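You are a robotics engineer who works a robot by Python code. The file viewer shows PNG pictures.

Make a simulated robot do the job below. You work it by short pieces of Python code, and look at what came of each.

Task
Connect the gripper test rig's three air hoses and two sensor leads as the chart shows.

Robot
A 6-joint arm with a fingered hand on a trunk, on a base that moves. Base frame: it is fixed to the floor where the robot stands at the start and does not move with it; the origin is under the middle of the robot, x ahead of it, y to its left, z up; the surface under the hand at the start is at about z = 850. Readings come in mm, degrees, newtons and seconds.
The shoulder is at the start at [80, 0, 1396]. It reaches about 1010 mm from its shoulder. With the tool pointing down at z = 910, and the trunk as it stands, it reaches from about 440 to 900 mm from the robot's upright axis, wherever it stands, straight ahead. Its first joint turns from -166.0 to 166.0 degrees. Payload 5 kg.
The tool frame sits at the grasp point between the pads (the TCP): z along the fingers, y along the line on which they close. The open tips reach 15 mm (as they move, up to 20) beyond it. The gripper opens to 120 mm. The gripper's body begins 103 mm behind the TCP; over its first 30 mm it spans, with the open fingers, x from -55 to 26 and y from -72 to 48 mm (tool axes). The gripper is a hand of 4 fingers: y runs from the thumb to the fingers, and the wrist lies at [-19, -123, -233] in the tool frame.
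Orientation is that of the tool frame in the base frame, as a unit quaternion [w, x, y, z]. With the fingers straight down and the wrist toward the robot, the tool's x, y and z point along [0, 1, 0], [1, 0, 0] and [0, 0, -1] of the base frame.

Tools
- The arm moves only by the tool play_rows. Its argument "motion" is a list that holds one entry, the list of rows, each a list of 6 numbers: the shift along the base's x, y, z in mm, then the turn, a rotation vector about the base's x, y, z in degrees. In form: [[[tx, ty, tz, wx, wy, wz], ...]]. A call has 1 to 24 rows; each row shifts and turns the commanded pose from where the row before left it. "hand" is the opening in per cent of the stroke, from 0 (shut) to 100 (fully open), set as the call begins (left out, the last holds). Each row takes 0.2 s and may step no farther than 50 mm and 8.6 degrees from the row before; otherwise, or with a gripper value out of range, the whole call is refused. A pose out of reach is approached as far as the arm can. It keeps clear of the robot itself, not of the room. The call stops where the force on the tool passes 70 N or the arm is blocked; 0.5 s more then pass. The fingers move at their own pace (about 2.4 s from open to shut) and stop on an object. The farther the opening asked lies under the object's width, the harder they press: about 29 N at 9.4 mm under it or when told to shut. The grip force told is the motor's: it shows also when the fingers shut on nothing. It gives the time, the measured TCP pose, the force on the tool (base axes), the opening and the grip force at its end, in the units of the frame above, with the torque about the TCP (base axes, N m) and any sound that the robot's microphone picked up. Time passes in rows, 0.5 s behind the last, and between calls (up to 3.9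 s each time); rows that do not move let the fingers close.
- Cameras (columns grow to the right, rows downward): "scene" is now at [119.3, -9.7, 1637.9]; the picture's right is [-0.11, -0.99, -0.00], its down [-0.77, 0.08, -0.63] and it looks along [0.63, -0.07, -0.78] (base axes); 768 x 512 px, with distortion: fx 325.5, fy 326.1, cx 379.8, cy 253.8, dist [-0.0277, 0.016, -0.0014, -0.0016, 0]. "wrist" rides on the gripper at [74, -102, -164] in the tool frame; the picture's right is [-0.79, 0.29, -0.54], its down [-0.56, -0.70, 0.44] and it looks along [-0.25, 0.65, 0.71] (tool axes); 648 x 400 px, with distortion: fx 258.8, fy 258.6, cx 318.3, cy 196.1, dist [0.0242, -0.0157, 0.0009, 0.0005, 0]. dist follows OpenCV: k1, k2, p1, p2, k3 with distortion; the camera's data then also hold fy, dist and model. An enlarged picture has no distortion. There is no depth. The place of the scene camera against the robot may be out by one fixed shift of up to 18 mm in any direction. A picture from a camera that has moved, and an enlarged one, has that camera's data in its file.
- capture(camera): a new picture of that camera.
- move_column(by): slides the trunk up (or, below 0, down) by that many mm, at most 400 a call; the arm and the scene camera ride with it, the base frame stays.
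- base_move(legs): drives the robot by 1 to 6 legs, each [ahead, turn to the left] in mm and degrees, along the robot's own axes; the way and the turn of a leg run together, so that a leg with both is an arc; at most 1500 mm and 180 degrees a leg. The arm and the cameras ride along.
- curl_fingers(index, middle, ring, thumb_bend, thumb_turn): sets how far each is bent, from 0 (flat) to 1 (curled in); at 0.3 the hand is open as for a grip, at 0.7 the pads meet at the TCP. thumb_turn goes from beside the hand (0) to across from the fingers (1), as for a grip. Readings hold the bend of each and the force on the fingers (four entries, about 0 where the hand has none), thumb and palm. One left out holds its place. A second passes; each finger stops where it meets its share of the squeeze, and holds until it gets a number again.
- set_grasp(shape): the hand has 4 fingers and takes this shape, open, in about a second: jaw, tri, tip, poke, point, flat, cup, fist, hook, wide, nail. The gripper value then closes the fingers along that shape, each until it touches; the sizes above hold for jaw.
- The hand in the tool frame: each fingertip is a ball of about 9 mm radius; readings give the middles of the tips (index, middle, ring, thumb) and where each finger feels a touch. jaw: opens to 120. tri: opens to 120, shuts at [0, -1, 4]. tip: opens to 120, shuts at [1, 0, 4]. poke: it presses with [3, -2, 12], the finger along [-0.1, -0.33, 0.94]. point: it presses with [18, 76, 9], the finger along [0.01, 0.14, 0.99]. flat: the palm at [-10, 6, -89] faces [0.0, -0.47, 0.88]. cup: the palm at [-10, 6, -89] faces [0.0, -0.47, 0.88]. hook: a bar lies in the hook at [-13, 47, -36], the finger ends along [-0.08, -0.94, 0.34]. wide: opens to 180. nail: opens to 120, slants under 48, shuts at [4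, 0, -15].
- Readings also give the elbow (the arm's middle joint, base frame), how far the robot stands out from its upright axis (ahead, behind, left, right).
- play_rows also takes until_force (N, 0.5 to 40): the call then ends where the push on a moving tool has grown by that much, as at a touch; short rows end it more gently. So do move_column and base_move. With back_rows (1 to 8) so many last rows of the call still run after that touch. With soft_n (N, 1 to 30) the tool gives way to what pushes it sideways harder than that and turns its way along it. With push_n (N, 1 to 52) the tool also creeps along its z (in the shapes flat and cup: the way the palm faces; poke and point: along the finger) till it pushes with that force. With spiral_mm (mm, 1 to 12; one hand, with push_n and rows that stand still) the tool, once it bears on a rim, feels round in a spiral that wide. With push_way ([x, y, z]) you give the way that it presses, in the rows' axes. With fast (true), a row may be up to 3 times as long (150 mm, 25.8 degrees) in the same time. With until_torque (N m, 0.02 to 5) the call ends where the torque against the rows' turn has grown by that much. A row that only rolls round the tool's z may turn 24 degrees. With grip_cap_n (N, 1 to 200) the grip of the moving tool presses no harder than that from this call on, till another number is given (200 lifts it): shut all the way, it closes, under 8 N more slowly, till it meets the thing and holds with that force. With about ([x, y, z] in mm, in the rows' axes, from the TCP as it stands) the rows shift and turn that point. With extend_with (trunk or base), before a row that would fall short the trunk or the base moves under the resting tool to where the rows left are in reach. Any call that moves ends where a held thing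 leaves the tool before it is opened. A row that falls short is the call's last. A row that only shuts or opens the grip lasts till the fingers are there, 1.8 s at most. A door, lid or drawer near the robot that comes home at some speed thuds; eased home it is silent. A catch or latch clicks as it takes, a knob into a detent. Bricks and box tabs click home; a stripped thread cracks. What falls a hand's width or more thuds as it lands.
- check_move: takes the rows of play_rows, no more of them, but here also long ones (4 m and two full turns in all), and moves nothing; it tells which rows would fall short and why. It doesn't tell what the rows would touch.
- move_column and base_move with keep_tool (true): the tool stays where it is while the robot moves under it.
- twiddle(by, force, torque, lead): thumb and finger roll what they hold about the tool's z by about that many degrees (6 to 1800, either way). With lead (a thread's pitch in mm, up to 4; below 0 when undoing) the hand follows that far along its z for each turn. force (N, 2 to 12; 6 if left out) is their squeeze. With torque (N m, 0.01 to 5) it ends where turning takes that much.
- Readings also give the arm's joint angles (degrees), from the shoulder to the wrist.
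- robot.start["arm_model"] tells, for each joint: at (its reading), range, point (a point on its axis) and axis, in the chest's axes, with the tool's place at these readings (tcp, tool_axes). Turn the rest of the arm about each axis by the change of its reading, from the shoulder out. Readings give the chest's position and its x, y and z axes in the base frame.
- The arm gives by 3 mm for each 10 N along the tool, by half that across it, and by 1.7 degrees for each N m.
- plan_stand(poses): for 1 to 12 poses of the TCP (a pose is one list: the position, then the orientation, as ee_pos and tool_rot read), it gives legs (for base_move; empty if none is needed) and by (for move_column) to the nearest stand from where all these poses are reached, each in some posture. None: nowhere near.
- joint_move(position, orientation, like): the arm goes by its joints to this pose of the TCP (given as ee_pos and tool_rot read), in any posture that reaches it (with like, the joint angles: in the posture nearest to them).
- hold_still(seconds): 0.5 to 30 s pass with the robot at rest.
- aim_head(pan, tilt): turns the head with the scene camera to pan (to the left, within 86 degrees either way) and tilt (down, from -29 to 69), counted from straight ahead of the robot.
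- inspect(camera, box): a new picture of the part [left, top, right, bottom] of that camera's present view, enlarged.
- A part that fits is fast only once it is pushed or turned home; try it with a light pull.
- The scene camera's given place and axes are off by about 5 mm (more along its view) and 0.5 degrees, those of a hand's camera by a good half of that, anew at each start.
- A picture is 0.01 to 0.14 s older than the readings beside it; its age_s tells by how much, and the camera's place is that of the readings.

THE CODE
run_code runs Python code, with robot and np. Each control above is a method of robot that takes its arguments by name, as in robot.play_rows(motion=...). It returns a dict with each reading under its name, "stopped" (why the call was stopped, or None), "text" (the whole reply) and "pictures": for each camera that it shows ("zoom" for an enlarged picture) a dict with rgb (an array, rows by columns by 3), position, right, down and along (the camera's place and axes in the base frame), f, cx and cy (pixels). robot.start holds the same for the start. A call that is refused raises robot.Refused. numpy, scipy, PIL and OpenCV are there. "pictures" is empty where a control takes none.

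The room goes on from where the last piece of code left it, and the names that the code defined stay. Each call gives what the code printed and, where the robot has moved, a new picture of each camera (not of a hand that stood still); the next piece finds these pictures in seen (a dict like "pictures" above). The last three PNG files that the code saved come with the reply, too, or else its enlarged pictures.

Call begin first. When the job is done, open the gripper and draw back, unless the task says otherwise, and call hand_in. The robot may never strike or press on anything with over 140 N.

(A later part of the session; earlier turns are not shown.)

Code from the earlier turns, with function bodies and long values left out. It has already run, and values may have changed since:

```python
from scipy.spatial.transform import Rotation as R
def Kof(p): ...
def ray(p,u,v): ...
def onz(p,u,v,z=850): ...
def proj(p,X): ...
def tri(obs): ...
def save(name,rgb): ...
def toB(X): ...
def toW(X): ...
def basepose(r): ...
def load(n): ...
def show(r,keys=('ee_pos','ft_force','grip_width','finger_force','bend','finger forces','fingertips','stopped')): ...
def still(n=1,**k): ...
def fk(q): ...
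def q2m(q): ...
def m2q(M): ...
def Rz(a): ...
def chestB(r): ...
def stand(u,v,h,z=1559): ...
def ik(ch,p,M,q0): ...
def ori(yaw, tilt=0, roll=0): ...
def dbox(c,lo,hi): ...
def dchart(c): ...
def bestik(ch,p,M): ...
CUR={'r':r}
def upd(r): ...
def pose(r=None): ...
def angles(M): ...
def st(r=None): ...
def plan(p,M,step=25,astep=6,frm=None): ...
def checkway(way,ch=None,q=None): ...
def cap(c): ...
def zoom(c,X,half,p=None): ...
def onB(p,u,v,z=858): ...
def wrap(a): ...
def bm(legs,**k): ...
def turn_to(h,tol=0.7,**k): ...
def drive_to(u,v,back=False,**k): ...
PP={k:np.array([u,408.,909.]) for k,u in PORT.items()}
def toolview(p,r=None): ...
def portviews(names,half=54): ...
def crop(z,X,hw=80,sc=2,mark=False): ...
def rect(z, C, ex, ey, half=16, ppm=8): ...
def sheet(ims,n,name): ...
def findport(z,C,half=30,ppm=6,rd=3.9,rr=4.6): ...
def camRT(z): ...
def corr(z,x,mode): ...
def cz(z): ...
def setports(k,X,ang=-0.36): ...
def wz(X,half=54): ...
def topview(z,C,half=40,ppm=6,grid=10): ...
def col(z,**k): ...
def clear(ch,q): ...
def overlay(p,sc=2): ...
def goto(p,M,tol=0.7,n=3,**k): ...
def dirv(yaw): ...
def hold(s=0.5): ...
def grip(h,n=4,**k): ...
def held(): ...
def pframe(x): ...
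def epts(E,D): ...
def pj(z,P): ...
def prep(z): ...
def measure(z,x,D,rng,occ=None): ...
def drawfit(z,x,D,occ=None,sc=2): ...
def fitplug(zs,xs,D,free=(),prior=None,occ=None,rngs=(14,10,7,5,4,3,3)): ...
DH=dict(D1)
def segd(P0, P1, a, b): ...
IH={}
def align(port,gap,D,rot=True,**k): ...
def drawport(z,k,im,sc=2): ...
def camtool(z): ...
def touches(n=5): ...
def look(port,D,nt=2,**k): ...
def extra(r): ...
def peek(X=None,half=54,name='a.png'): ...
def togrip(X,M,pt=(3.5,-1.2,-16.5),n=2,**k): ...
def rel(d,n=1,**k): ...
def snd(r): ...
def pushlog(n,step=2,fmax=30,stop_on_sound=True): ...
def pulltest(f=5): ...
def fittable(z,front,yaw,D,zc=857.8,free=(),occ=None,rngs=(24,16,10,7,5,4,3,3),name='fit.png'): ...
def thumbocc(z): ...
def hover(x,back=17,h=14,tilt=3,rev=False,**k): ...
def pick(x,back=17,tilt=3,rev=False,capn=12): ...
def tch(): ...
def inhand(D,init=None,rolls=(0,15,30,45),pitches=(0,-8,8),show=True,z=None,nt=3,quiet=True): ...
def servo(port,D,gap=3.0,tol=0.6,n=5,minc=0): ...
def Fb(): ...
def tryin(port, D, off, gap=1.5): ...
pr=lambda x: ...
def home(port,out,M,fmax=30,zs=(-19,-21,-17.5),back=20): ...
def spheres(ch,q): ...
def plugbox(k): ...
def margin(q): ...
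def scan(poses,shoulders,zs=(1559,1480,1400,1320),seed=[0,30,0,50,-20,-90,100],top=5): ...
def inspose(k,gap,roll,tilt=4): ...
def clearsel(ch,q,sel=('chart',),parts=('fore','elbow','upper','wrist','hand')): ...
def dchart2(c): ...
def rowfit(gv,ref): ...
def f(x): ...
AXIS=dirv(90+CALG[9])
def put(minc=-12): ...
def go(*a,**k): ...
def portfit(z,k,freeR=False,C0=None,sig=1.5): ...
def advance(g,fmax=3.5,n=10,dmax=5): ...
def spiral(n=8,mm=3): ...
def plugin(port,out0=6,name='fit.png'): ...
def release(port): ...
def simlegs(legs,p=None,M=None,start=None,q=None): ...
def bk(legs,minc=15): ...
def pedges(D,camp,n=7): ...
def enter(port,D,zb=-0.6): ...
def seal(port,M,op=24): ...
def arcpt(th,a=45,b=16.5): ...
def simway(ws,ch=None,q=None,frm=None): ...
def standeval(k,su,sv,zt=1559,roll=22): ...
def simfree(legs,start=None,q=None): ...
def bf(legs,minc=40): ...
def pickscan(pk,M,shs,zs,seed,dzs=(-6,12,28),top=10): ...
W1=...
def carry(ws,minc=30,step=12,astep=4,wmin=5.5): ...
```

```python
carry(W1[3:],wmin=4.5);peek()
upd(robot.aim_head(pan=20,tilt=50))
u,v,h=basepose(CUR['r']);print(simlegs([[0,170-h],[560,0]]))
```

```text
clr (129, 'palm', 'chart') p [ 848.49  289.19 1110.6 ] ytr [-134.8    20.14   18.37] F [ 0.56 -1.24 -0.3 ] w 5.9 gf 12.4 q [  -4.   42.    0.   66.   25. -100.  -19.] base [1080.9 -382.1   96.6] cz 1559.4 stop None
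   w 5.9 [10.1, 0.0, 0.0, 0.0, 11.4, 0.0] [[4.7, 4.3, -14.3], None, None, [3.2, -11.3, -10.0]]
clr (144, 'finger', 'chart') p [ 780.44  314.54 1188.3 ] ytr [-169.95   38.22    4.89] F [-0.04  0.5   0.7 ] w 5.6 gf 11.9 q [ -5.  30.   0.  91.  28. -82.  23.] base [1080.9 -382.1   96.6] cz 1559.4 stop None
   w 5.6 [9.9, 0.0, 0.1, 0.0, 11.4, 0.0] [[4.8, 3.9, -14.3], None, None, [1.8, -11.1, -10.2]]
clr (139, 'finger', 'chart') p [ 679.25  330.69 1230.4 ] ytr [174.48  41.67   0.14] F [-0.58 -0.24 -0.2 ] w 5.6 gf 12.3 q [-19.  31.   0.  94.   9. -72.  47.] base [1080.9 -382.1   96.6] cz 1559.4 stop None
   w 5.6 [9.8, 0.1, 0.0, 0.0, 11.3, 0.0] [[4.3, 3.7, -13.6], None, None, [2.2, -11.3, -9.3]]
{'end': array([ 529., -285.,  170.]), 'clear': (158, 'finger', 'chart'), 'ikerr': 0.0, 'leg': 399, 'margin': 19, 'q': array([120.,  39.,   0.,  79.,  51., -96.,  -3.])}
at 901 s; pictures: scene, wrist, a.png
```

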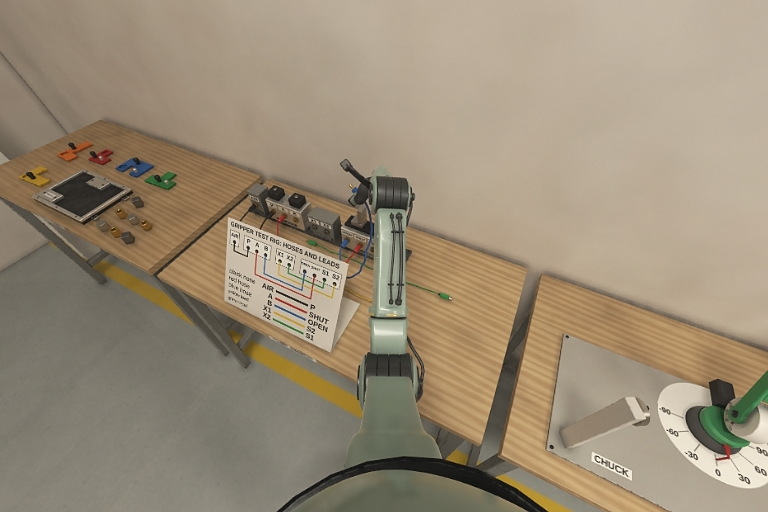

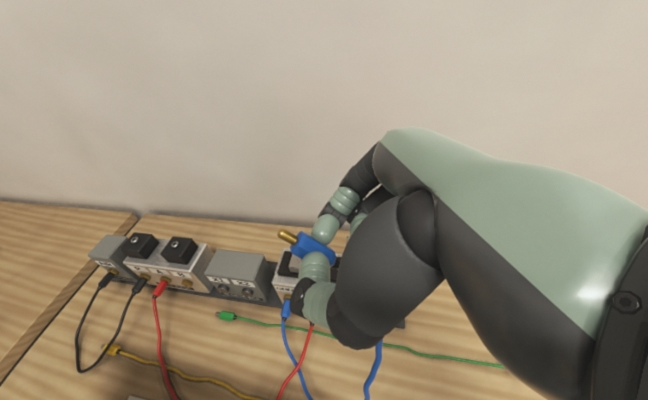

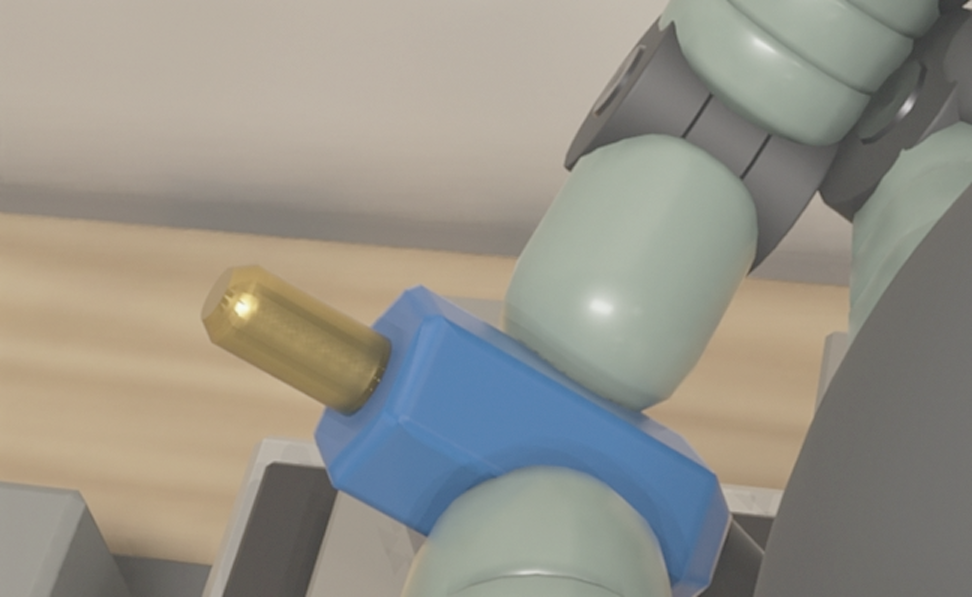

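```python
carry([([620,330,1230],(170,42,0))],wmin=4.5)
u,v,h=basepose(CUR['r']);a=np.degrees(np.arctan2(-301-v,256-u));print(a)
bk([[0,a-h]]);turn_to(a,1.0,keep_tool=True)
bk([[520,0]]);tch()
carry([([450,335,1210],(150,38,8))],wmin=4.5)
u,v,h=basepose(CUR['r']);a=np.degrees(np.arctan2(-301-v,256-u));print(a,np.hypot(u-256,v+301))
upd(robot.aim_head(pan=-65,tilt=52));
```

```text
clr (157, 'finger', 'chart') p [ 621.43  329.64 1230.3 ] ytr [170.39  41.86   0.04] F [-0.15 -1.19 -0.7 ] w 5.6 gf 12.2 q [-25.  34.   0.  88.   0. -69.  56.] base [1080.9 -382.1   96.6] cz 1558.4 stop None
   w 5.6 [9.9, 0.0, 0.0, 0.0, 11.3, 0.0] [[5.2, 4.0, -13.4], None, None, [2.2, -10.8, -10.2]]
174.38383721747257
{'end': array([1081., -382.,  174.]), 'clear': (157, 'finger', 'chart'), 'ikerr': 0.0, 'leg': 399, 'margin': 46, 'q': array([ 62.,  39.,   0.,  80.,   8., -65.,  47.])}
p [ 624.27  332.92 1229.6 ] ytr [170.18  42.06   0.07] F [ 0.04 -0.5  -0.7 ] w 5.2 gf 12.2 q [ 62.  38.   0.  80.   8. -65.  47.] base [1078.3 -381.4  174.2] cz 1558.9 stop None
{'end': array([ 561., -329.,  174.]), 'clear': (158, 'finger', 'chart'), 'ikerr': 0.0, 'leg': 402, 'margin': 27, 'q': array([114.,  36.,   0.,  85.,  45., -88.,   7.])}
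p [ 624.64  330.06 1229.7 ] ytr [170.42  42.06  -0.03] F [ 0.87  0.23 -0.5 ] w 6.0 gf 12.5 q [114.  36.   0.  85.  45. -89.   7.] base [ 568.5 -331.6  174.8] cz 1559.1 stop None
   w 6.0 [10.3, 0.1, 0.1, 0.1, 11.4, 0.0] [[4.9, 4.8, -14.1], None, None, [2.5, -10.5, -11.2]]
clr (152, 'finger', 'chart') p [ 452.15  335.36 1211.  ] ytr [150.24  37.88   8.02] F [ 0.75 -0.4   0.6 ] w 6.0 gf 12.3 q [ 91.  26.   0. 104.  14. -87.  44.] base [ 568.6 -331.7  174.8] cz 1559.1 stop None
   w 6.0 [10.1, 0.1, 0.0, 0.0, 11.7, 0.0] [[5.3, 3.7, -14.0], None, None, [2.8, -10.5, -12.4]]
174.40043897579952 314.1428171415376
at 930 s; pictures: scene, wrist
```

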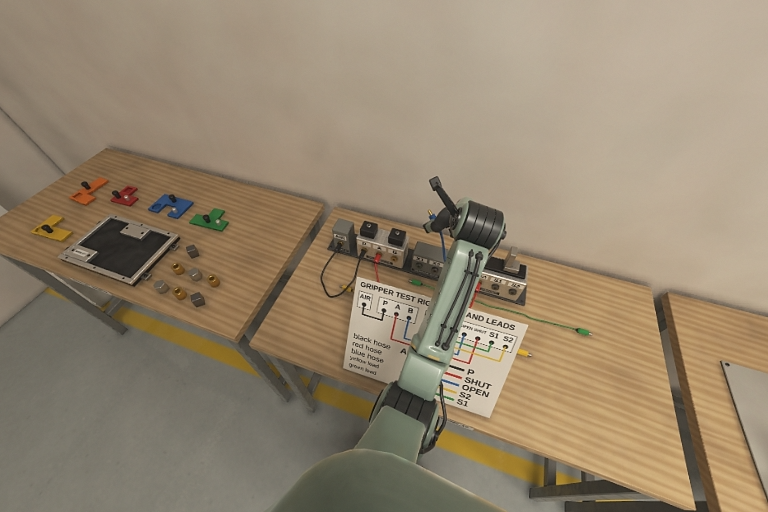

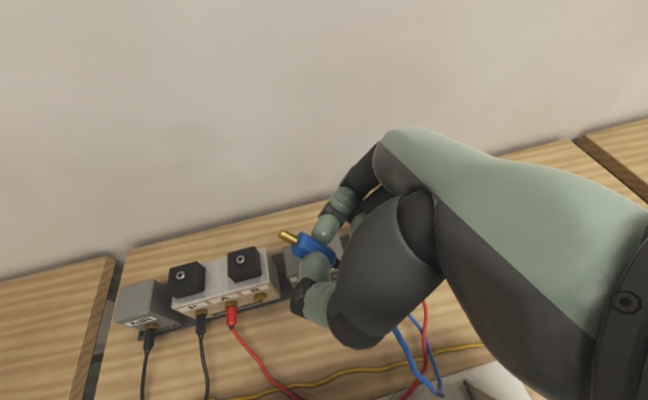

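```python
bk([[316,0],[0,-30]]);tch()
u,v,h=basepose(CUR['r']);print('shoulder',u+80*np.cos(np.radians(h)),v+80*np.sin(np.radians(h)))
x=inhand(DH,quiet=False,pitches=(0,8,16,-8),nt=4);print(IH['rel'][0],IH['rel'][1].round(2))
def simins(k,roll=22,tilt=4,gaps=(25,15,5,-14)):
    ch=chestB(CUR['r']);q=np.array(CUR['r']['joint angles']);q[3]=50;q[4:]=[-17,-82,93];q[1]=30
    for g in gaps:
        p,M=inspose(k,g,roll,tilt);q,e=ik(ch,p,M,q);print(g,'err %.1f'%e,'chart',clearsel(ch,q),clear(ch,q),q.round())
simins('B');simins('B',tilt=8)
```

```text
{'end': array([ 254., -303.,  145.]), 'clear': (153, 'finger', 'chart'), 'ikerr': 0.0, 'leg': 373, 'margin': 22, 'q': array([ 94.,  33.,   0.,  92.,  35., -93.,  18.])}
p [ 446.95  335.98 1211.2 ] ytr [150.42  37.97   8.03] F [ 0.16 -0.79 -1.2 ] w 5.9 gf 11.8 q [ 95.  33.   0.  91.  35. -93.  17.] base [ 237.9 -297.6  144.6] cz 1559.8 stop None
   w 5.9 [10.3, 0.0, 0.1, 0.0, 11.7, 0.0] [[5.4, 4.8, -13.7], None, None, [2.8, -11.2, -11.2]]
shoulder 172.69593141165814 -251.22434136031598
  score 65 [ 436.8   338.87 1233.05  148.35   36.61   54.93] tool [ 19.97  -5.25 -10.32] touchmid [  3.89  -3.59 -12.4 ] prior [ 1.91 -1.67 -2.11]
  score 64 [ 436.87  338.67 1233.59  148.83   36.72   50.6 ] tool [ 20.17  -5.46 -10.83] touchmid [  3.89  -3.59 -12.4 ] prior [ 2.13 -1.18 -2.37]
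  score 60 [ 436.82  338.88 1233.07  148.27   36.57   57.39] tool [ 19.99  -5.24 -10.35] touchmid [  3.89  -3.59 -12.4 ] prior [ 1.93 -1.63 -2.07]
[ 19.97  -5.25 -10.32] [[ 1.   -0.02  0.06]
 [-0.06 -0.68  0.73]
 [ 0.03 -0.74 -0.68]]
25 err 0.0 chart 14 (14, 'fore', 'chart') [ 67.  33.   0.  50. -14. -77.  82.]
15 err 0.0 chart 20 (11, 'finger', 'plugA') [ 67.  35.   0.  46. -15. -75.  83.]
5 err 0.0 chart 26 (7, 'finger', 'plugA') [ 67.  38.   0.  41. -15. -73.  84.]
-14 err 0.0 chart 46 (7, 'finger', 'plugA') [ 67.  44.   0.  29. -15. -67.  86.]
25 err 0.0 chart 5 (5, 'fore', 'chart') [ 68.  30.   0.  54. -14. -75.  84.]
15 err 0.0 chart 9 (9, 'finger', 'plugA') [ 67.  32.   0.  50. -14. -73.  85.]
5 err 0.0 chart 15 (5, 'finger', 'plugA') [ 67.  34.   0.  46. -14. -72.  85.]
-14 err 0.0 chart 29 (5, 'finger', 'plugA') [ 67.  39.   0.  37. -15. -68.  87.]
at 944 s; pictures: scene, wrist, fit.png
```

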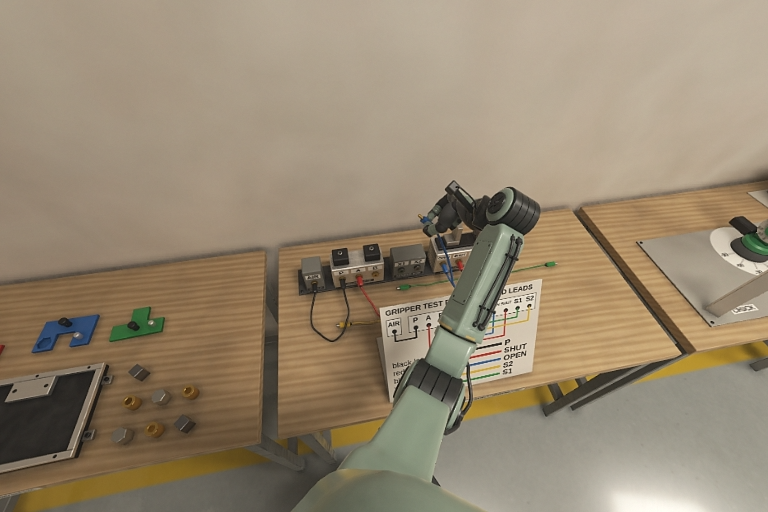

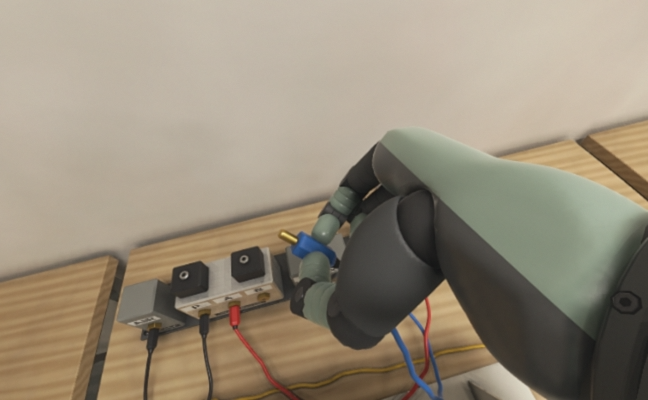

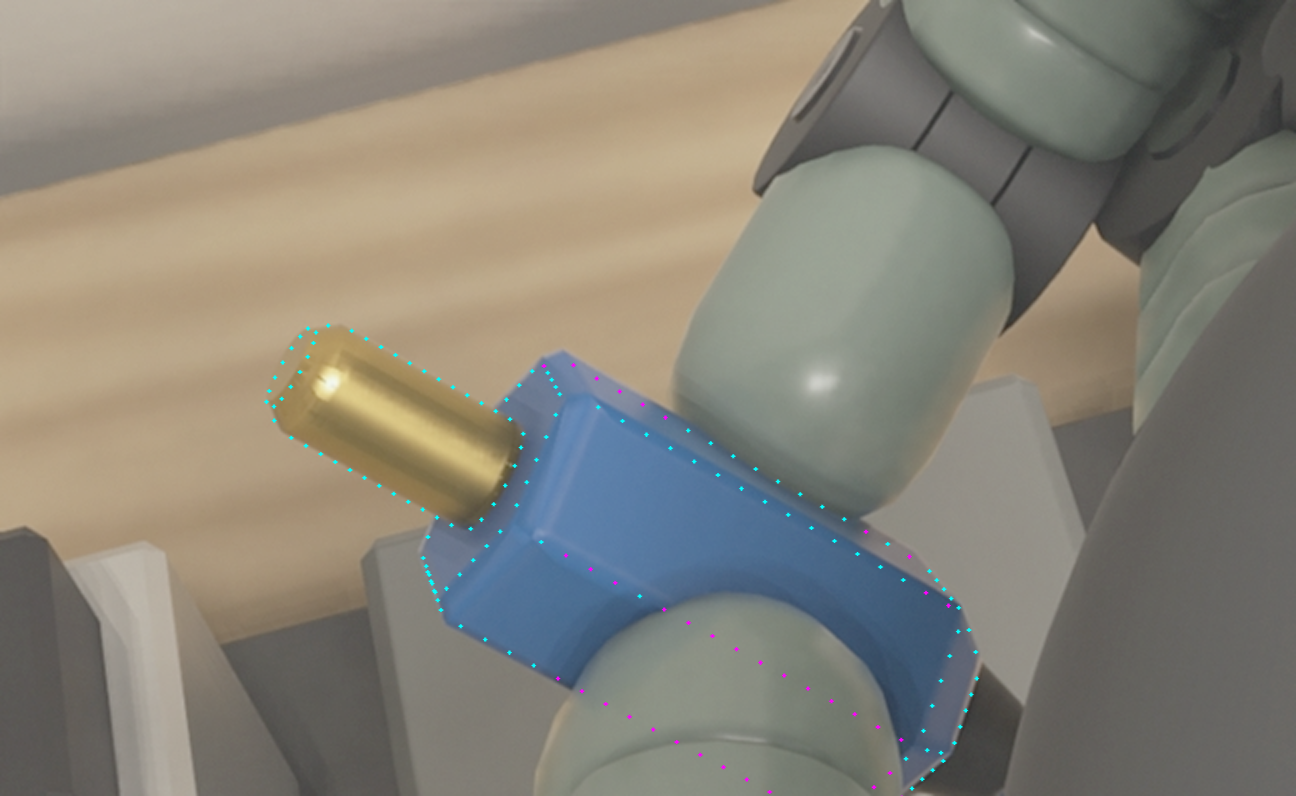

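```python
pB,MB=inspose('B',22,22)
W3=[([400,340,1130],(122,25,15)),([350,345,1030],(99,10,20)),(pB+[0,-3,40],(88,3,22))]
simway(W3)
carry(W3,minc=15,wmin=4.5)
x=inhand(DH,quiet=False,pitches=(0,8,-8),nt=4)
```

```text
[400, 340, 1130] (122, 25, 15) (118, 'finger', 'chart') 0.0 6 [ 82.  25.   0.  98.   5. -92.  44.] hose 278
[350, 345, 1030] (99, 10, 20) (76, 'fore', 'chart') 0.0 5 [ 70.  27.   0.  82. -12. -94.  68.] hose 250
[330.33 354.84 937.18] (88, 3, 22) (36, 'fore', 'chart') 0.0 7 [ 67.  32.   0.  58. -14. -85.  82.] hose 239
clr (118, 'finger', 'chart') p [ 399.26  340.36 1129.8 ] ytr [122.24  25.12  15.02] F [ 0.33 -0.38  0.9 ] w 6.0 gf 11.6 q [ 82.  25.   0.  98.   5. -92.  44.] base [ 237.9 -297.6  144.6] cz 1559.8 stop None
   w 6.0 [10.5, 0.1, 0.0, 0.0, 11.8, 0.0] [[5.4, 4.3, -13.6], None, None, [3.3, -10.8, -10.7]]
clr (76, 'fore', 'chart') p [ 349.66  345.71 1028.5 ] ytr [98.84 10.01 19.74] F [ 0.24 -0.58  0.7 ] w 5.8 gf 11.9 q [ 70.  27.   0.  81. -13. -94.  68.] base [ 237.9 -297.6  144.6] cz 1559.8 stop None
   w 5.8 [9.8, 0.1, 0.0, 0.0, 11.8, 0.0] [[4.9, 5.7, -14.4], None, None, [3.0, -10.8, -9.9]]
clr (36, 'fore', 'chart') p [330.39 354.36 939.4 ] ytr [88.36  2.92 21.9 ] F [-0.55  0.32 -1.3 ] w 5.8 gf 12.0 q [ 67.  32.   0.  58. -14. -85.  81.] base [ 237.9 -297.6  144.6] cz 1559.8 stop None
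   w 5.8 [9.8, 0.0, 0.0, 0.0, 11.7, 0.0] [[4.8, 4.6, -13.5], None, None, [2.6, -11.5, -9.8]]
  score 66 [331.99 375.12 951.45  91.33   3.1   65.84] tool [ 20.21  -5.49 -10.78] touchmid [  4.15  -3.09 -11.81] prior [ 3.15 -0.68 -2.69]
  score 65 [331.97 375.11 951.41  91.19   3.14  68.25] tool [ 20.21  -5.49 -10.73] touchmid [  4.15  -3.09 -11.81] prior [ 3.23 -0.75 -2.61]
  score 65 [332.   375.1  951.4   91.34   3.06   5.96] tool [ 20.2   -5.45 -10.74] touchmid [  4.15  -3.09 -11.81] prior [ 3.07 -0.71 -2.69]
at 953 s; pictures: scene, wrist, fit.png
```

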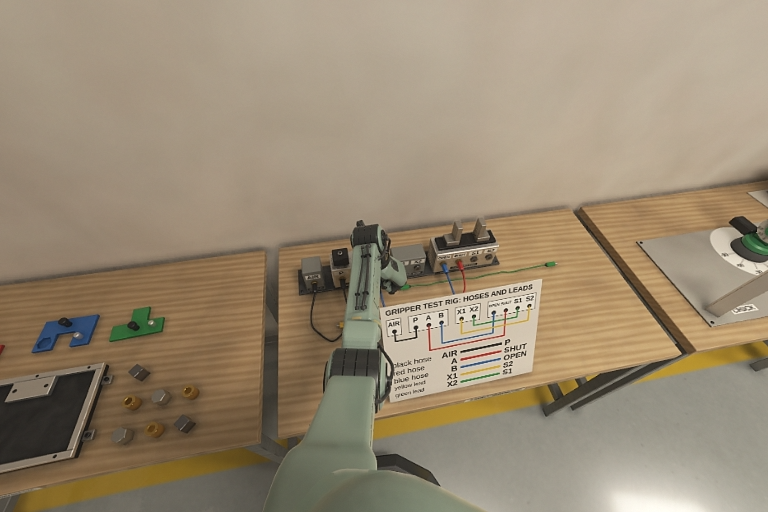

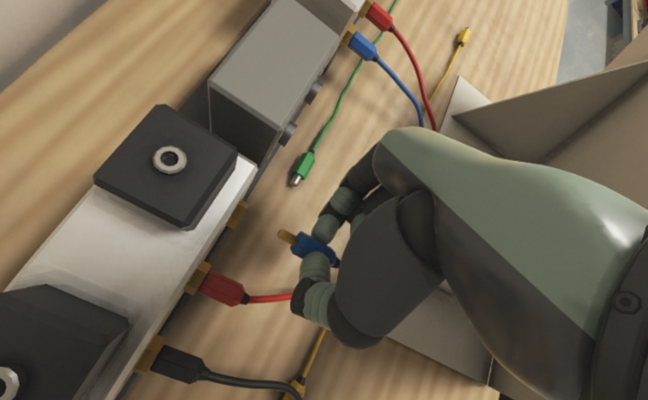

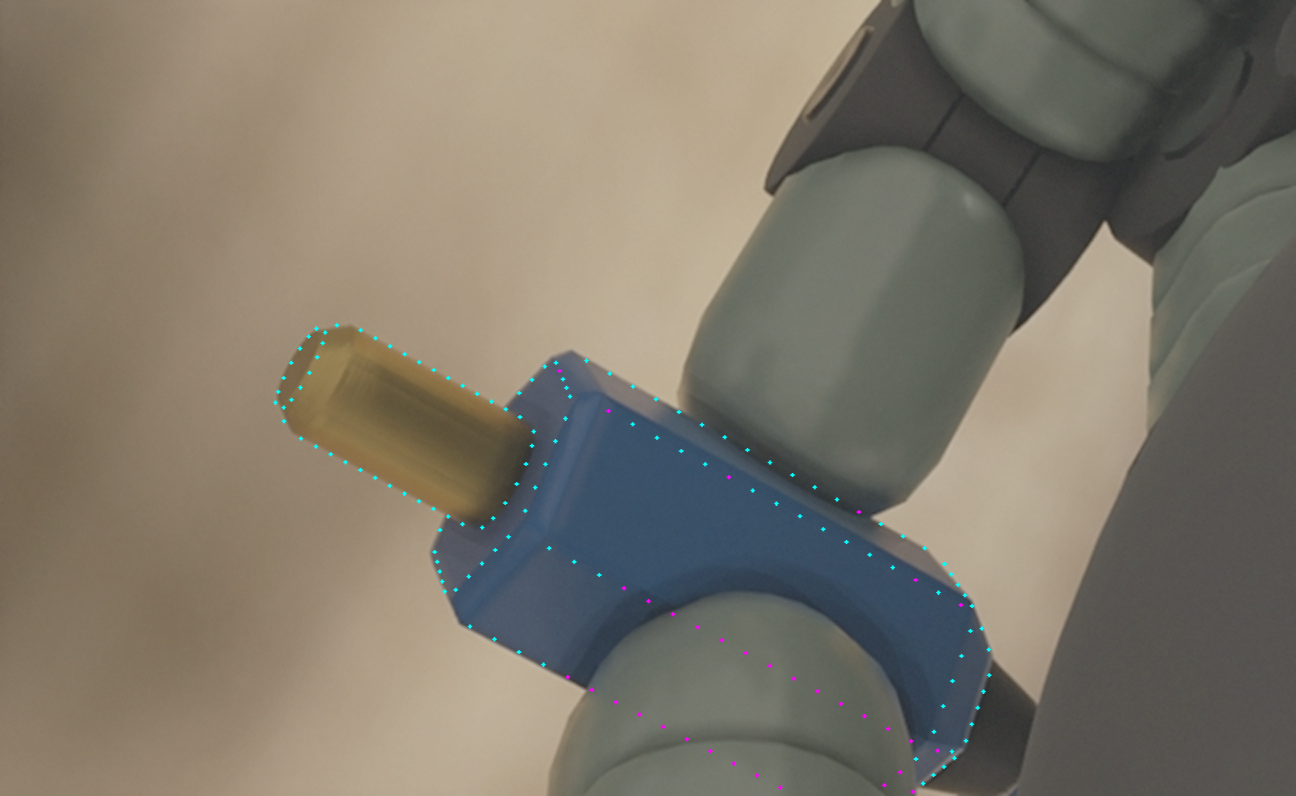

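```python
PP['B']=PP['B']+np.array([1.0,1.0,-0.8])
align('B',20,DH)
e=look('B',DH)
p,M=pose();ch=chestB(CUR['r']);q=np.array(CUR['r']['joint angles'])
for g in (0,20,30,34): q,er=ik(ch,p+AXIS*g,M,q);print(g,round(er,1),q.round(),clear(ch,q))
```

```text
clr (14, 'finger', 'plugA') p [331.84 361.21 899.5 ] ytr [85.05 -0.41 22.17] F [0.16 0.27 0.3 ] w 5.8 gf 12.0 q [ 67.  39.   0.  40. -15. -78.  85.] base [ 237.9 -297.6  144.6] cz 1559.8 stop None
  score 63 [332.48 380.99 912.02  89.14   0.22  68.75] tool [ 20.27  -5.55 -10.93] touchmid [  3.9   -3.07 -12.  ] prior [ 3.42 -0.79 -2.56]
ERR [ -0.61 -21.67   1.15] yaw 89.1 pitch 0.2 port shift [-1.35  0.64  0.18] R 12.03 w 5.8
0 0.0 [ 67.  39.   0.  39. -15. -77.  86.] (14, 'finger', 'plugA')
20 0.0 [ 67.  46.   0.  25. -16. -70.  88.] (11, 'finger', 'plugA')
30 2.4 [ 67.  53.   0.  12. -16. -63.  90.] (12, 'finger', 'plugA')
34 4.7 [ 67.  53.   0.  12. -16. -63.  90.] (12, 'finger', 'plugA')
at 955 s; pictures: scene, wrist, fit.png
```

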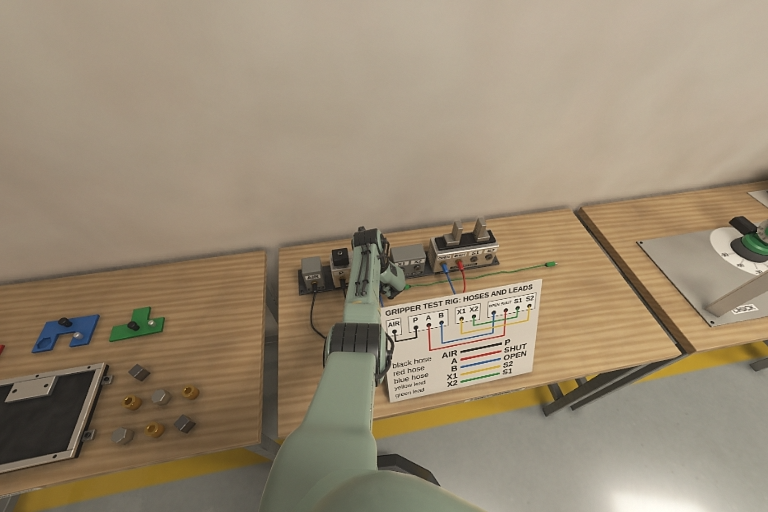

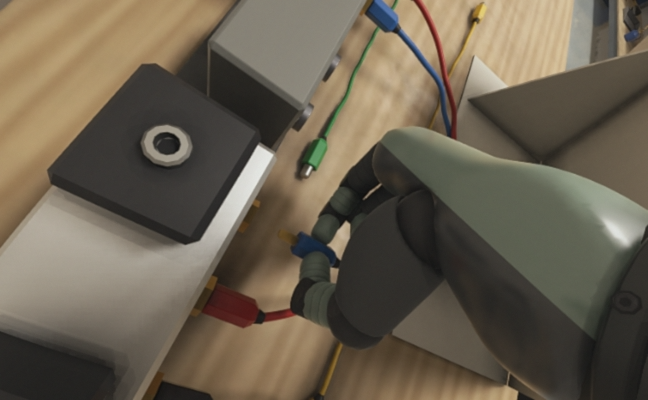

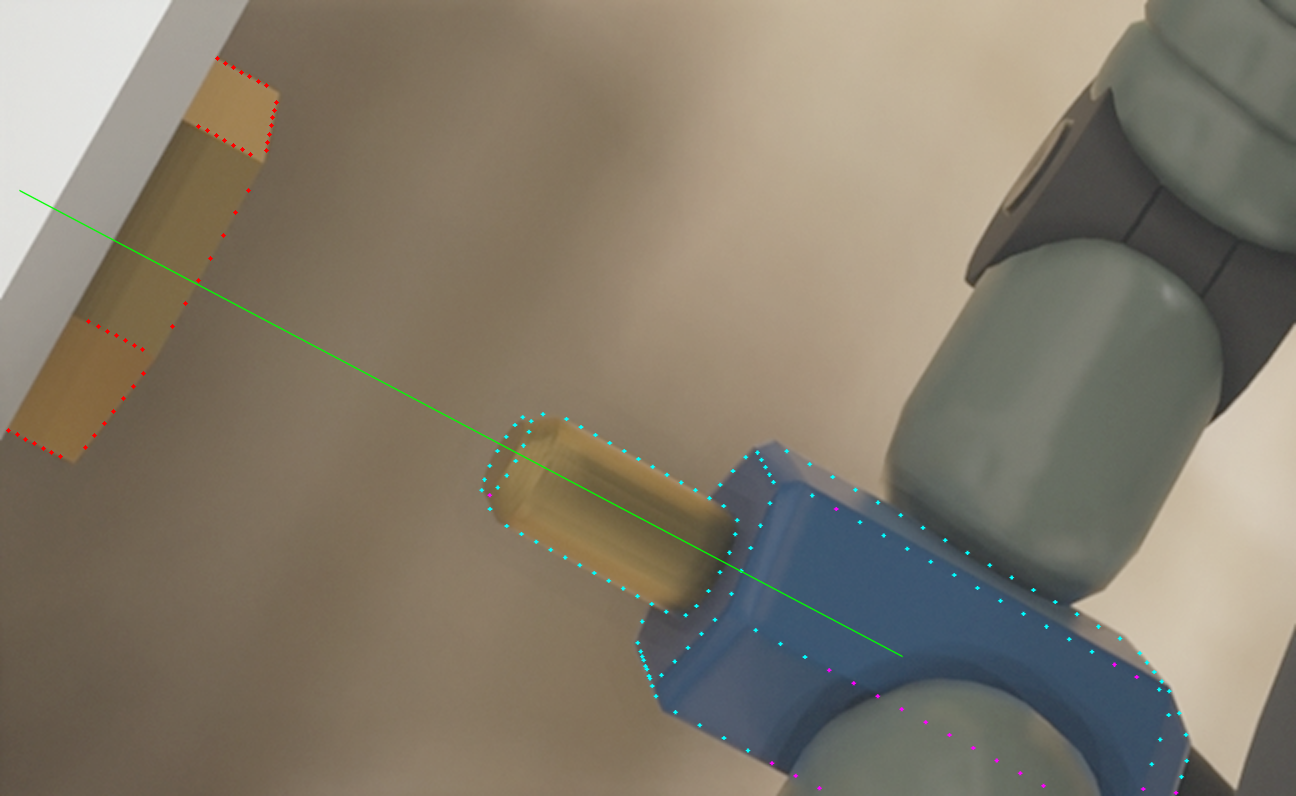

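```python
PP['B']=PP['B']+np.array([-1.2,0.4,0.2])
p,M=pose();Rr=R.from_rotvec(np.array([1,0,0.])*2.5,degrees=True).as_matrix()
go(p=IH['tip']+Rr@(p-IH['tip']),M=Rr@M,minc=3,step=5)
col(1551,keep_tool=True);print('chart',clearsel(chestB(CUR['r']),CUR['r']['joint angles']))
def servo2(port,D,gap,zb=-0.6,n=3):
    e=look(port,D)
    for i in range(n):
        d=np.array([-e[0],0,zb-e[2]])
        if i and np.linalg.norm(d)<0.8 and e[1]>-gap-1.5: break
        go(d=d+AXIS*(-gap-e[1]),step=5,minc=-2,quiet=True);e=look(port,D)
    print('chart clearance',clearsel(chestB(CUR['r']),CUR['r']['joint angles']),'J4',CUR['r']['joint angles'][3]);return e
e=servo2('B',DH,10)
```

```text
clr (13, 'finger', 'plugA') p [332.91 360.28 899.1 ] ytr [86.16  2.08 21.87] F [-0.19  0.37  0.4 ] w 5.8 gf 12.0 q [ 67.  36.   0.  44. -15. -77.  86.] base [ 237.9 -297.6  144.6] cz 1558.8 stop None
p [332.99 360.49 898.6 ] ytr [86.16  2.08 21.87] F [ 0.09  0.35 -0.3 ] w 5.8 gf 12.0 q [ 67.  36.   0.  46. -15. -78.  85.] base [ 237.9 -297.6  144.6] cz 1551.9 stop None
chart 19
  score 61 [332.27 382.11 910.74  89.3    2.5   68.07] tool [ 20.29  -5.54 -10.92] touchmid [  4.05  -3.05 -12.9 ] prior [ 3.43 -1.72 -2.6 ]
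ERR [ -0.47 -21.29   0.35] yaw 89.3 pitch 2.5 port shift [-0.54  0.97  0.05] R 12.03 w 6.2
  score 63 [334.47 393.29 908.5   89.32   2.55  64.58] tool [ 20.46  -5.64 -11.12] touchmid [  3.88  -3.42 -13.28] prior [ 2.72 -1.9  -2.56]
ERR [-0.17 -8.93 -0.73] yaw 89.3 pitch 2.5 port shift [ 1.33 -0.21 -1.09] R 12.03 w 6.2
chart clearance 26 J4 39.3
at 960 s; pictures: scene, wrist, fit.png
```

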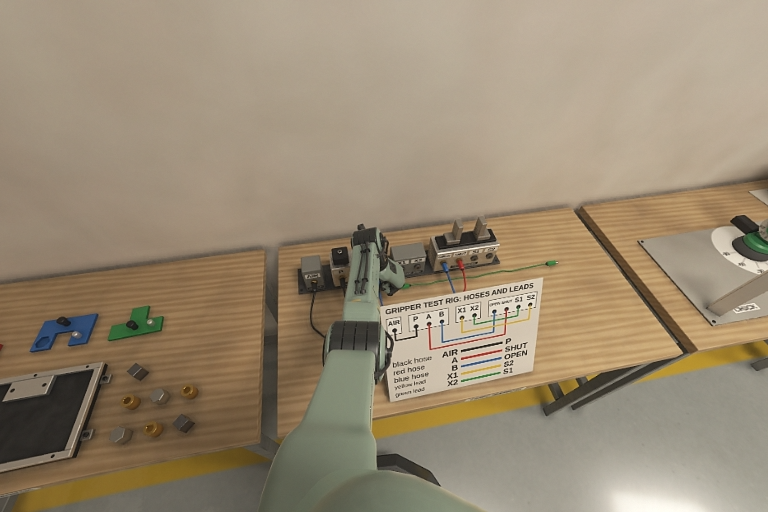

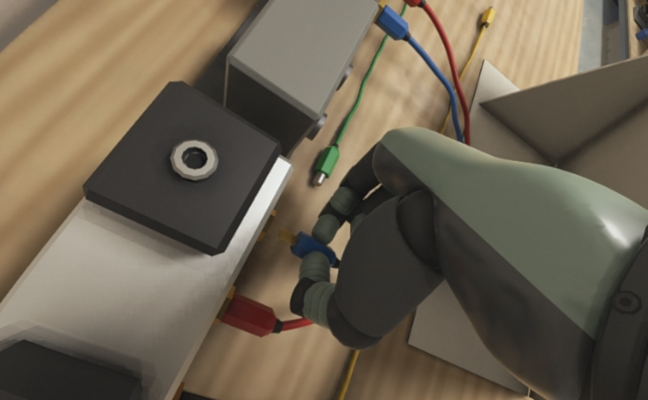

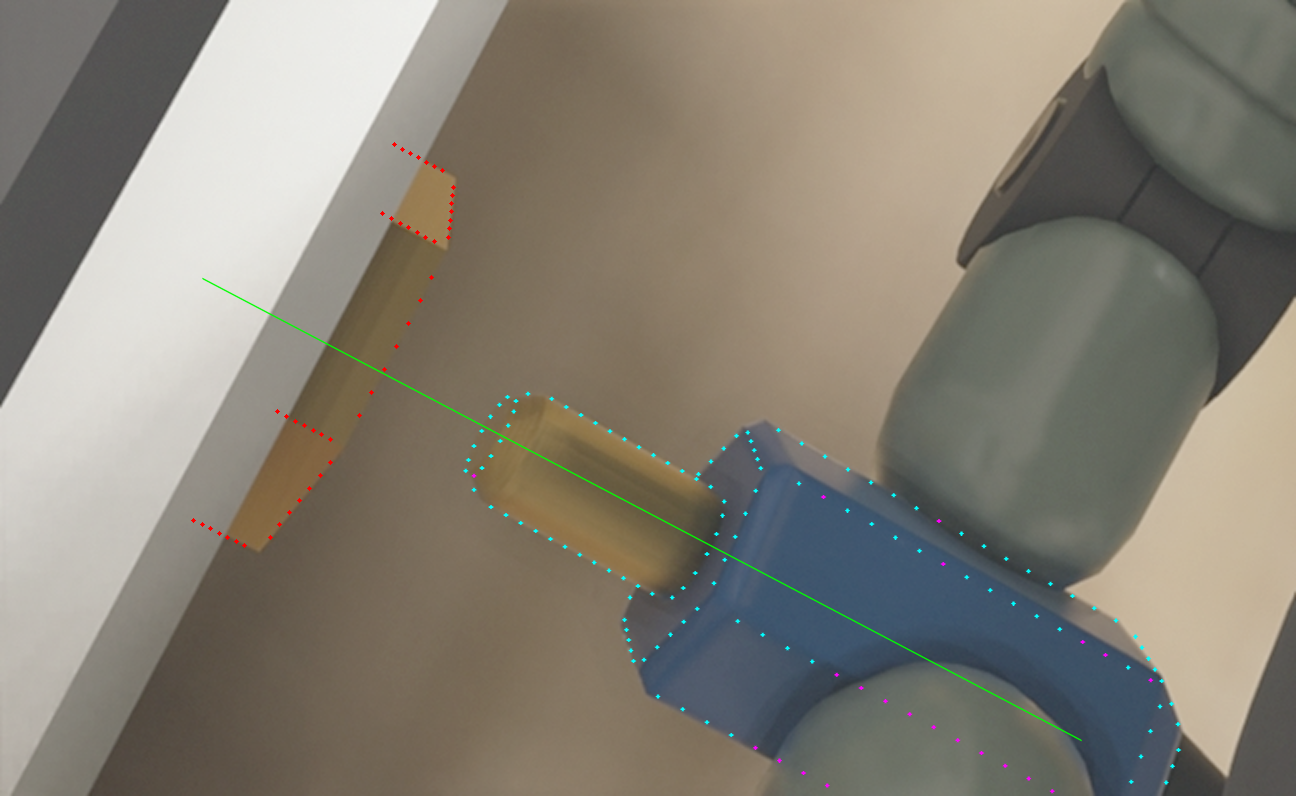

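```python
def feed(g):
    p0=pose()[0].copy()
    if g>5: rel(AXIS*(g-4),3)
    g2=g-(pose()[0]-p0)@AXIS
    adv=advance(g2,fmax=2.5,dmax=6)
    if adv<4: spiral()
    print('total depth by hand %.1f'%((pose()[0]-p0)@AXIS-g))
feed(-e[1]);st();tch();peek(PP['B']-AXIS*15)
```

```text
depth 0.6 F [ 0.11 -2.56 -1.1 ] lat [0.4 1.9]
    ['mean force: [-3.91, -4.2, -1.03]', 'wrist_torque: [0.04, -0.05, 0.0]', 'finger forces: [9.0, 0.1, 0.0, 0.0, 11.7, 0.0]', 'touch: [[5.0, 4.4, -14.1], -, -, [5.8, -11.4, -13.6]]', 'the tool went since the first touch: [7.4, 4.3, -3.8]', 'stopped in row 4: it sank and bears again, or is held from two sides; the commanded pose is now the measured one']
moved [ 2.02  9.08 -4.6 ] F [-2.13 -3.33  0.6 ] w 6.3
total depth by hand 9.7
p [335.26 391.45 893.1 ] ytr [89.4   4.36 20.93] F [-2.13 -3.33  0.6 ] w 6.3 gf 12.3 q [ 67.  42.   0.  33. -16. -69.  86.] base [ 237.9 -297.6  144.6] cz 1552.6 stop stopped in row 4: it sank and bears again, or is held from two sides; the commanded pose is now the measured one
   w 6.3 [9.0, 0.1, 0.0, 0.0, 11.7, 0.0] [[5.0, 4.4, -14.1], None, None, [5.8, -11.4, -13.6]]
at 977 s; pictures: scene, wrist, a.png
```

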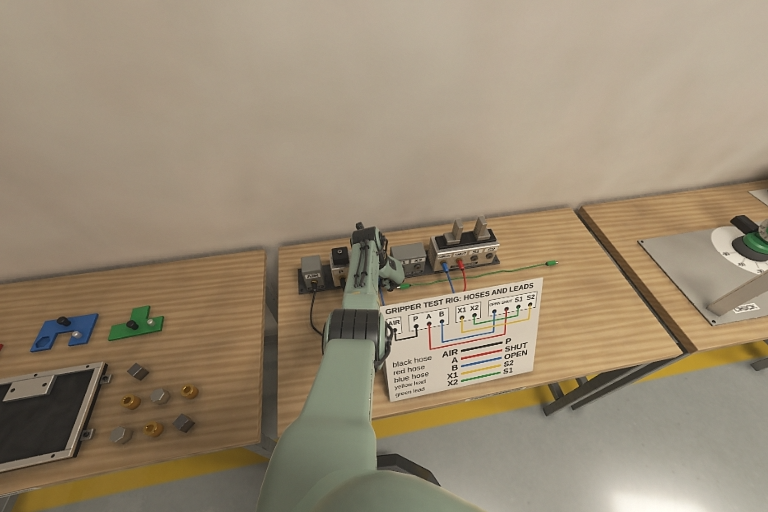

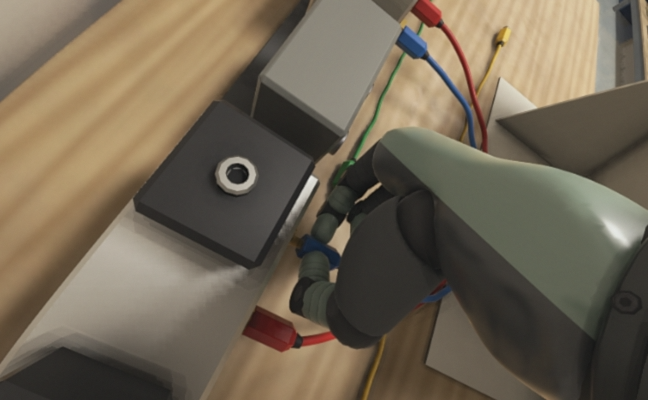

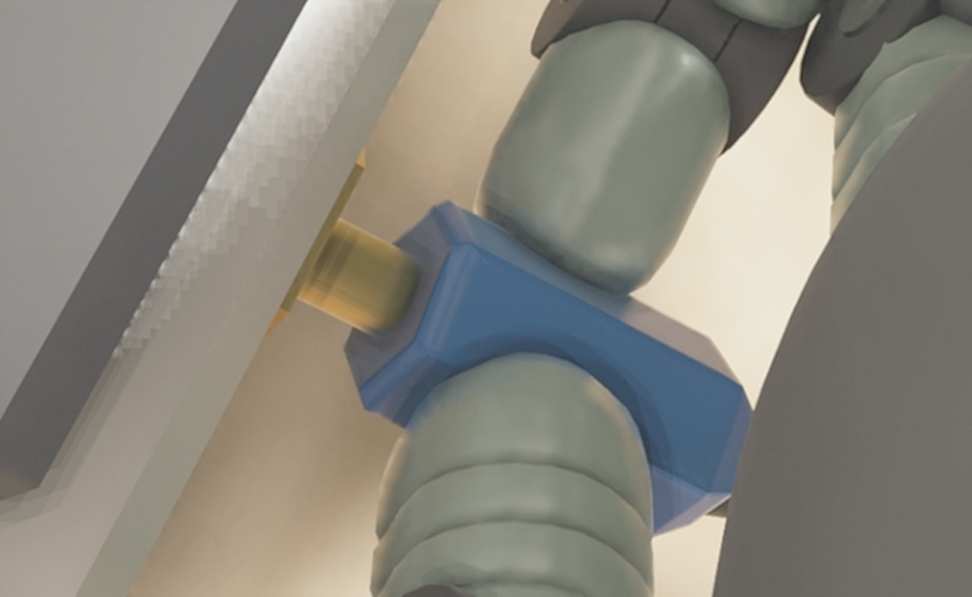

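```python
def fitany(port,D,outs=(6,10),pitches=(0,8,16),rolls=(0,20,40),z=None,useT=True):
    z=z or wz(PP[port]-AXIS*20,54);p,M=camtool(z);to=thumbocc(z);occ=lambda P,uv,c:to(P,uv,c)|(P[:,0]>5)
    T,sd=touches(4);mid=p+M@T.mean(0)
    def prior(x):
        o,Mp=pframe(x);w=mid-o;e=(w-Mp[:,0]*(w@Mp[:,0]));return np.array([e@M[:,1]/0.7,e@M[:,2]/1.2])
    res=[]
    for out in outs:
      for pt in pitches:
        for ro in rolls:
            d=np.array([0,np.cos(np.radians(pt)),np.sin(np.radians(pt))]);o=mid+d*((PP[port][1]-out-mid[1])/d[1])
            xs,_,sc=fitplug([z],[np.r_[o,90,pt,ro]],D,prior=[prior],occ=[occ],rngs=(24,16,10,7,5,4,3,3));res.append((sc[0]-.5*(prior(xs[0])**2).sum(),xs[0]))
    res.sort(key=lambda a:-a[0])
    for sc,x in res[:3]:
        o,Mp=pframe(x);print('score %.0f'%sc,x,'face-port',o-PP[port],'tip-port',o+Mp[:,0]*D['Lp']-PP[port],'tool',(o-p)@M)
    x=res[0][1];o,Mp=pframe(x);save('fit.png',drawfit(z,x,D,occ))
    IH.update(x=x,rel=((o-p)@M,M.T@Mp),z=z,tip=o+Mp[:,0]*D['Lp'],dir=Mp[:,0],occ=occ);return x
x=fitany('B',DH)
```

```text
score 51 [333.59 406.71 909.13  94.07   7.51  60.25] face-port [ 0.09 -9.59 -1.81] tip-port [-0.89  4.14  0.  ] tool [ 16.27  -6.09 -12.27]
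score 50 [333.59 406.7  909.06  94.12   7.48   0.56] face-port [ 0.08 -9.6  -1.88] tip-port [-0.9   4.12 -0.07] tool [ 16.25  -6.07 -12.21]
score 46 [333.65 407.25 910.57  93.29   8.29   2.97] face-port [ 0.14 -9.04 -0.37] tip-port [-0.64  4.67  1.63] tool [ 16.92  -6.56 -13.59]
at 979 s; pictures: scene, wrist, fit.png
```

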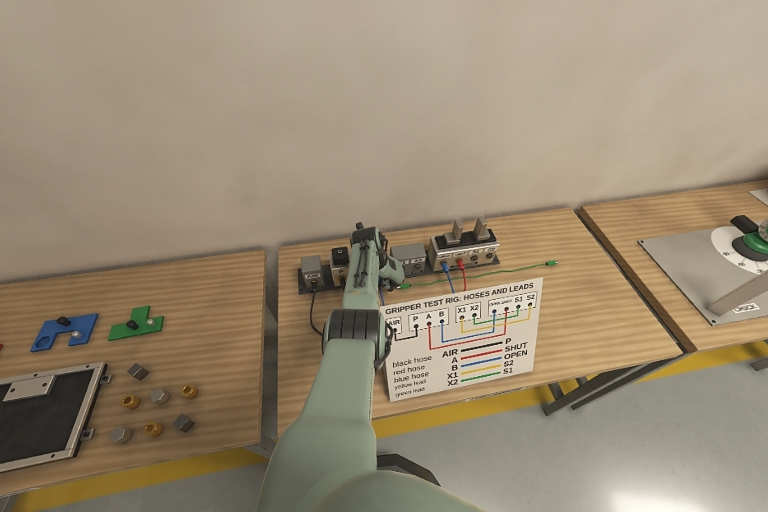

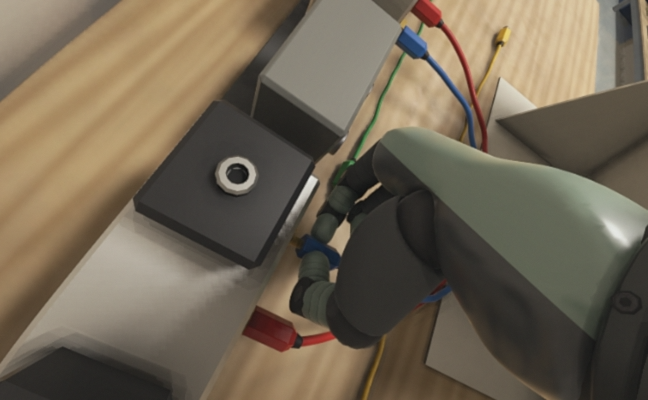

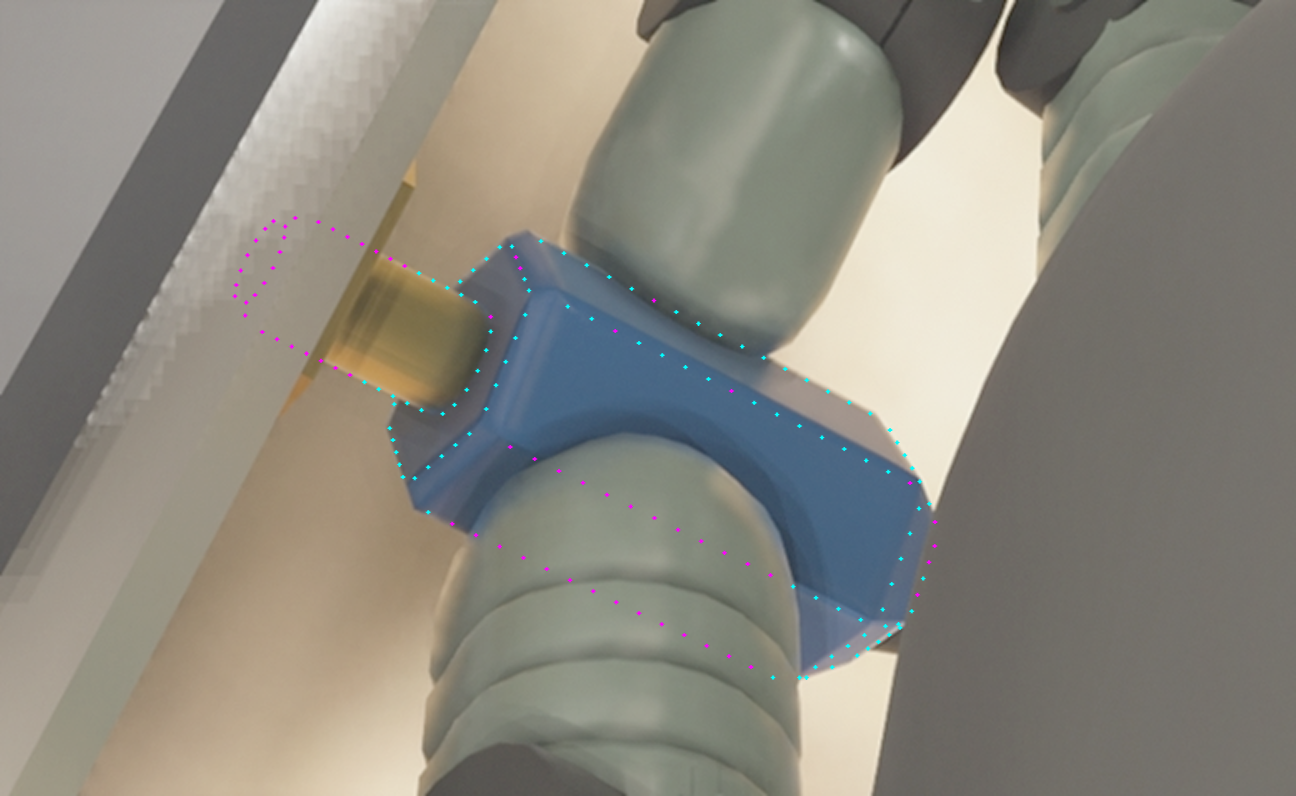

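```python
p,M=pose();pv=IH['tip']-2*IH['dir'];Rr=R.from_rotvec([-2.5,0,-3.5],degrees=True).as_matrix()
go(p=pv+Rr@(p-pv)+[-0.3,0.5,1.8],M=Rr@M,minc=0,step=1,astep=1);tch()
r=pushlog(3,1.5,5.5)
x=fitany('B',DH,outs=(6,9),pitches=(0,6))
```

```text
clr (8, 'finger', 'plugA') p [332.03 391.81 895.1 ] ytr [84.8   1.56 20.61] F [-3.26 -4.32  0.2 ] w 6.3 gf 12.0 q [ 66.  48.   0.  22. -17. -68.  91.] base [ 237.9 -297.6  144.6] cz 1552.6 stop None
   w 6.3 [9.4, 0.1, 0.0, 0.0, 12.7, 0.0] [[3.7, 4.2, -14.3], None, None, [6.4, -11.2, -13.1]]
0 [332.45 392.84 894.8 ] F [-2.74 -2.79  1.3 ] w 6.3 touch [[4.5, 4.2, -16.3], None, None, [5.0, -10.2, -12.8]] [] None
1 [332.49 393.41 894.3 ] F [-2.34 -7.5   3.4 ] w 7.2 touch [[3.4, 3.4, -15.5], None, None, [5.3, -10.6, -13.7]] [] None
score 41 [334.6  407.83 908.56  87.75   4.17  64.44] face-port [ 1.1  -8.47 -2.38] tip-port [ 1.64  5.37 -1.37] tool [ 15.91  -4.85 -12.47]
score 41 [334.61 407.81 908.51  87.74   4.1   64.46] face-port [ 1.11 -8.49 -2.43] tip-port [ 1.65  5.35 -1.44] tool [ 15.89  -4.82 -12.42]
score 40 [334.62 407.84 908.56  87.71   4.15   4.49] face-port [ 1.11 -8.46 -2.38] tip-port [ 1.67  5.37 -1.38] tool [ 15.92  -4.83 -12.47]
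at 984 s; pictures: scene, wrist, fit.png
```

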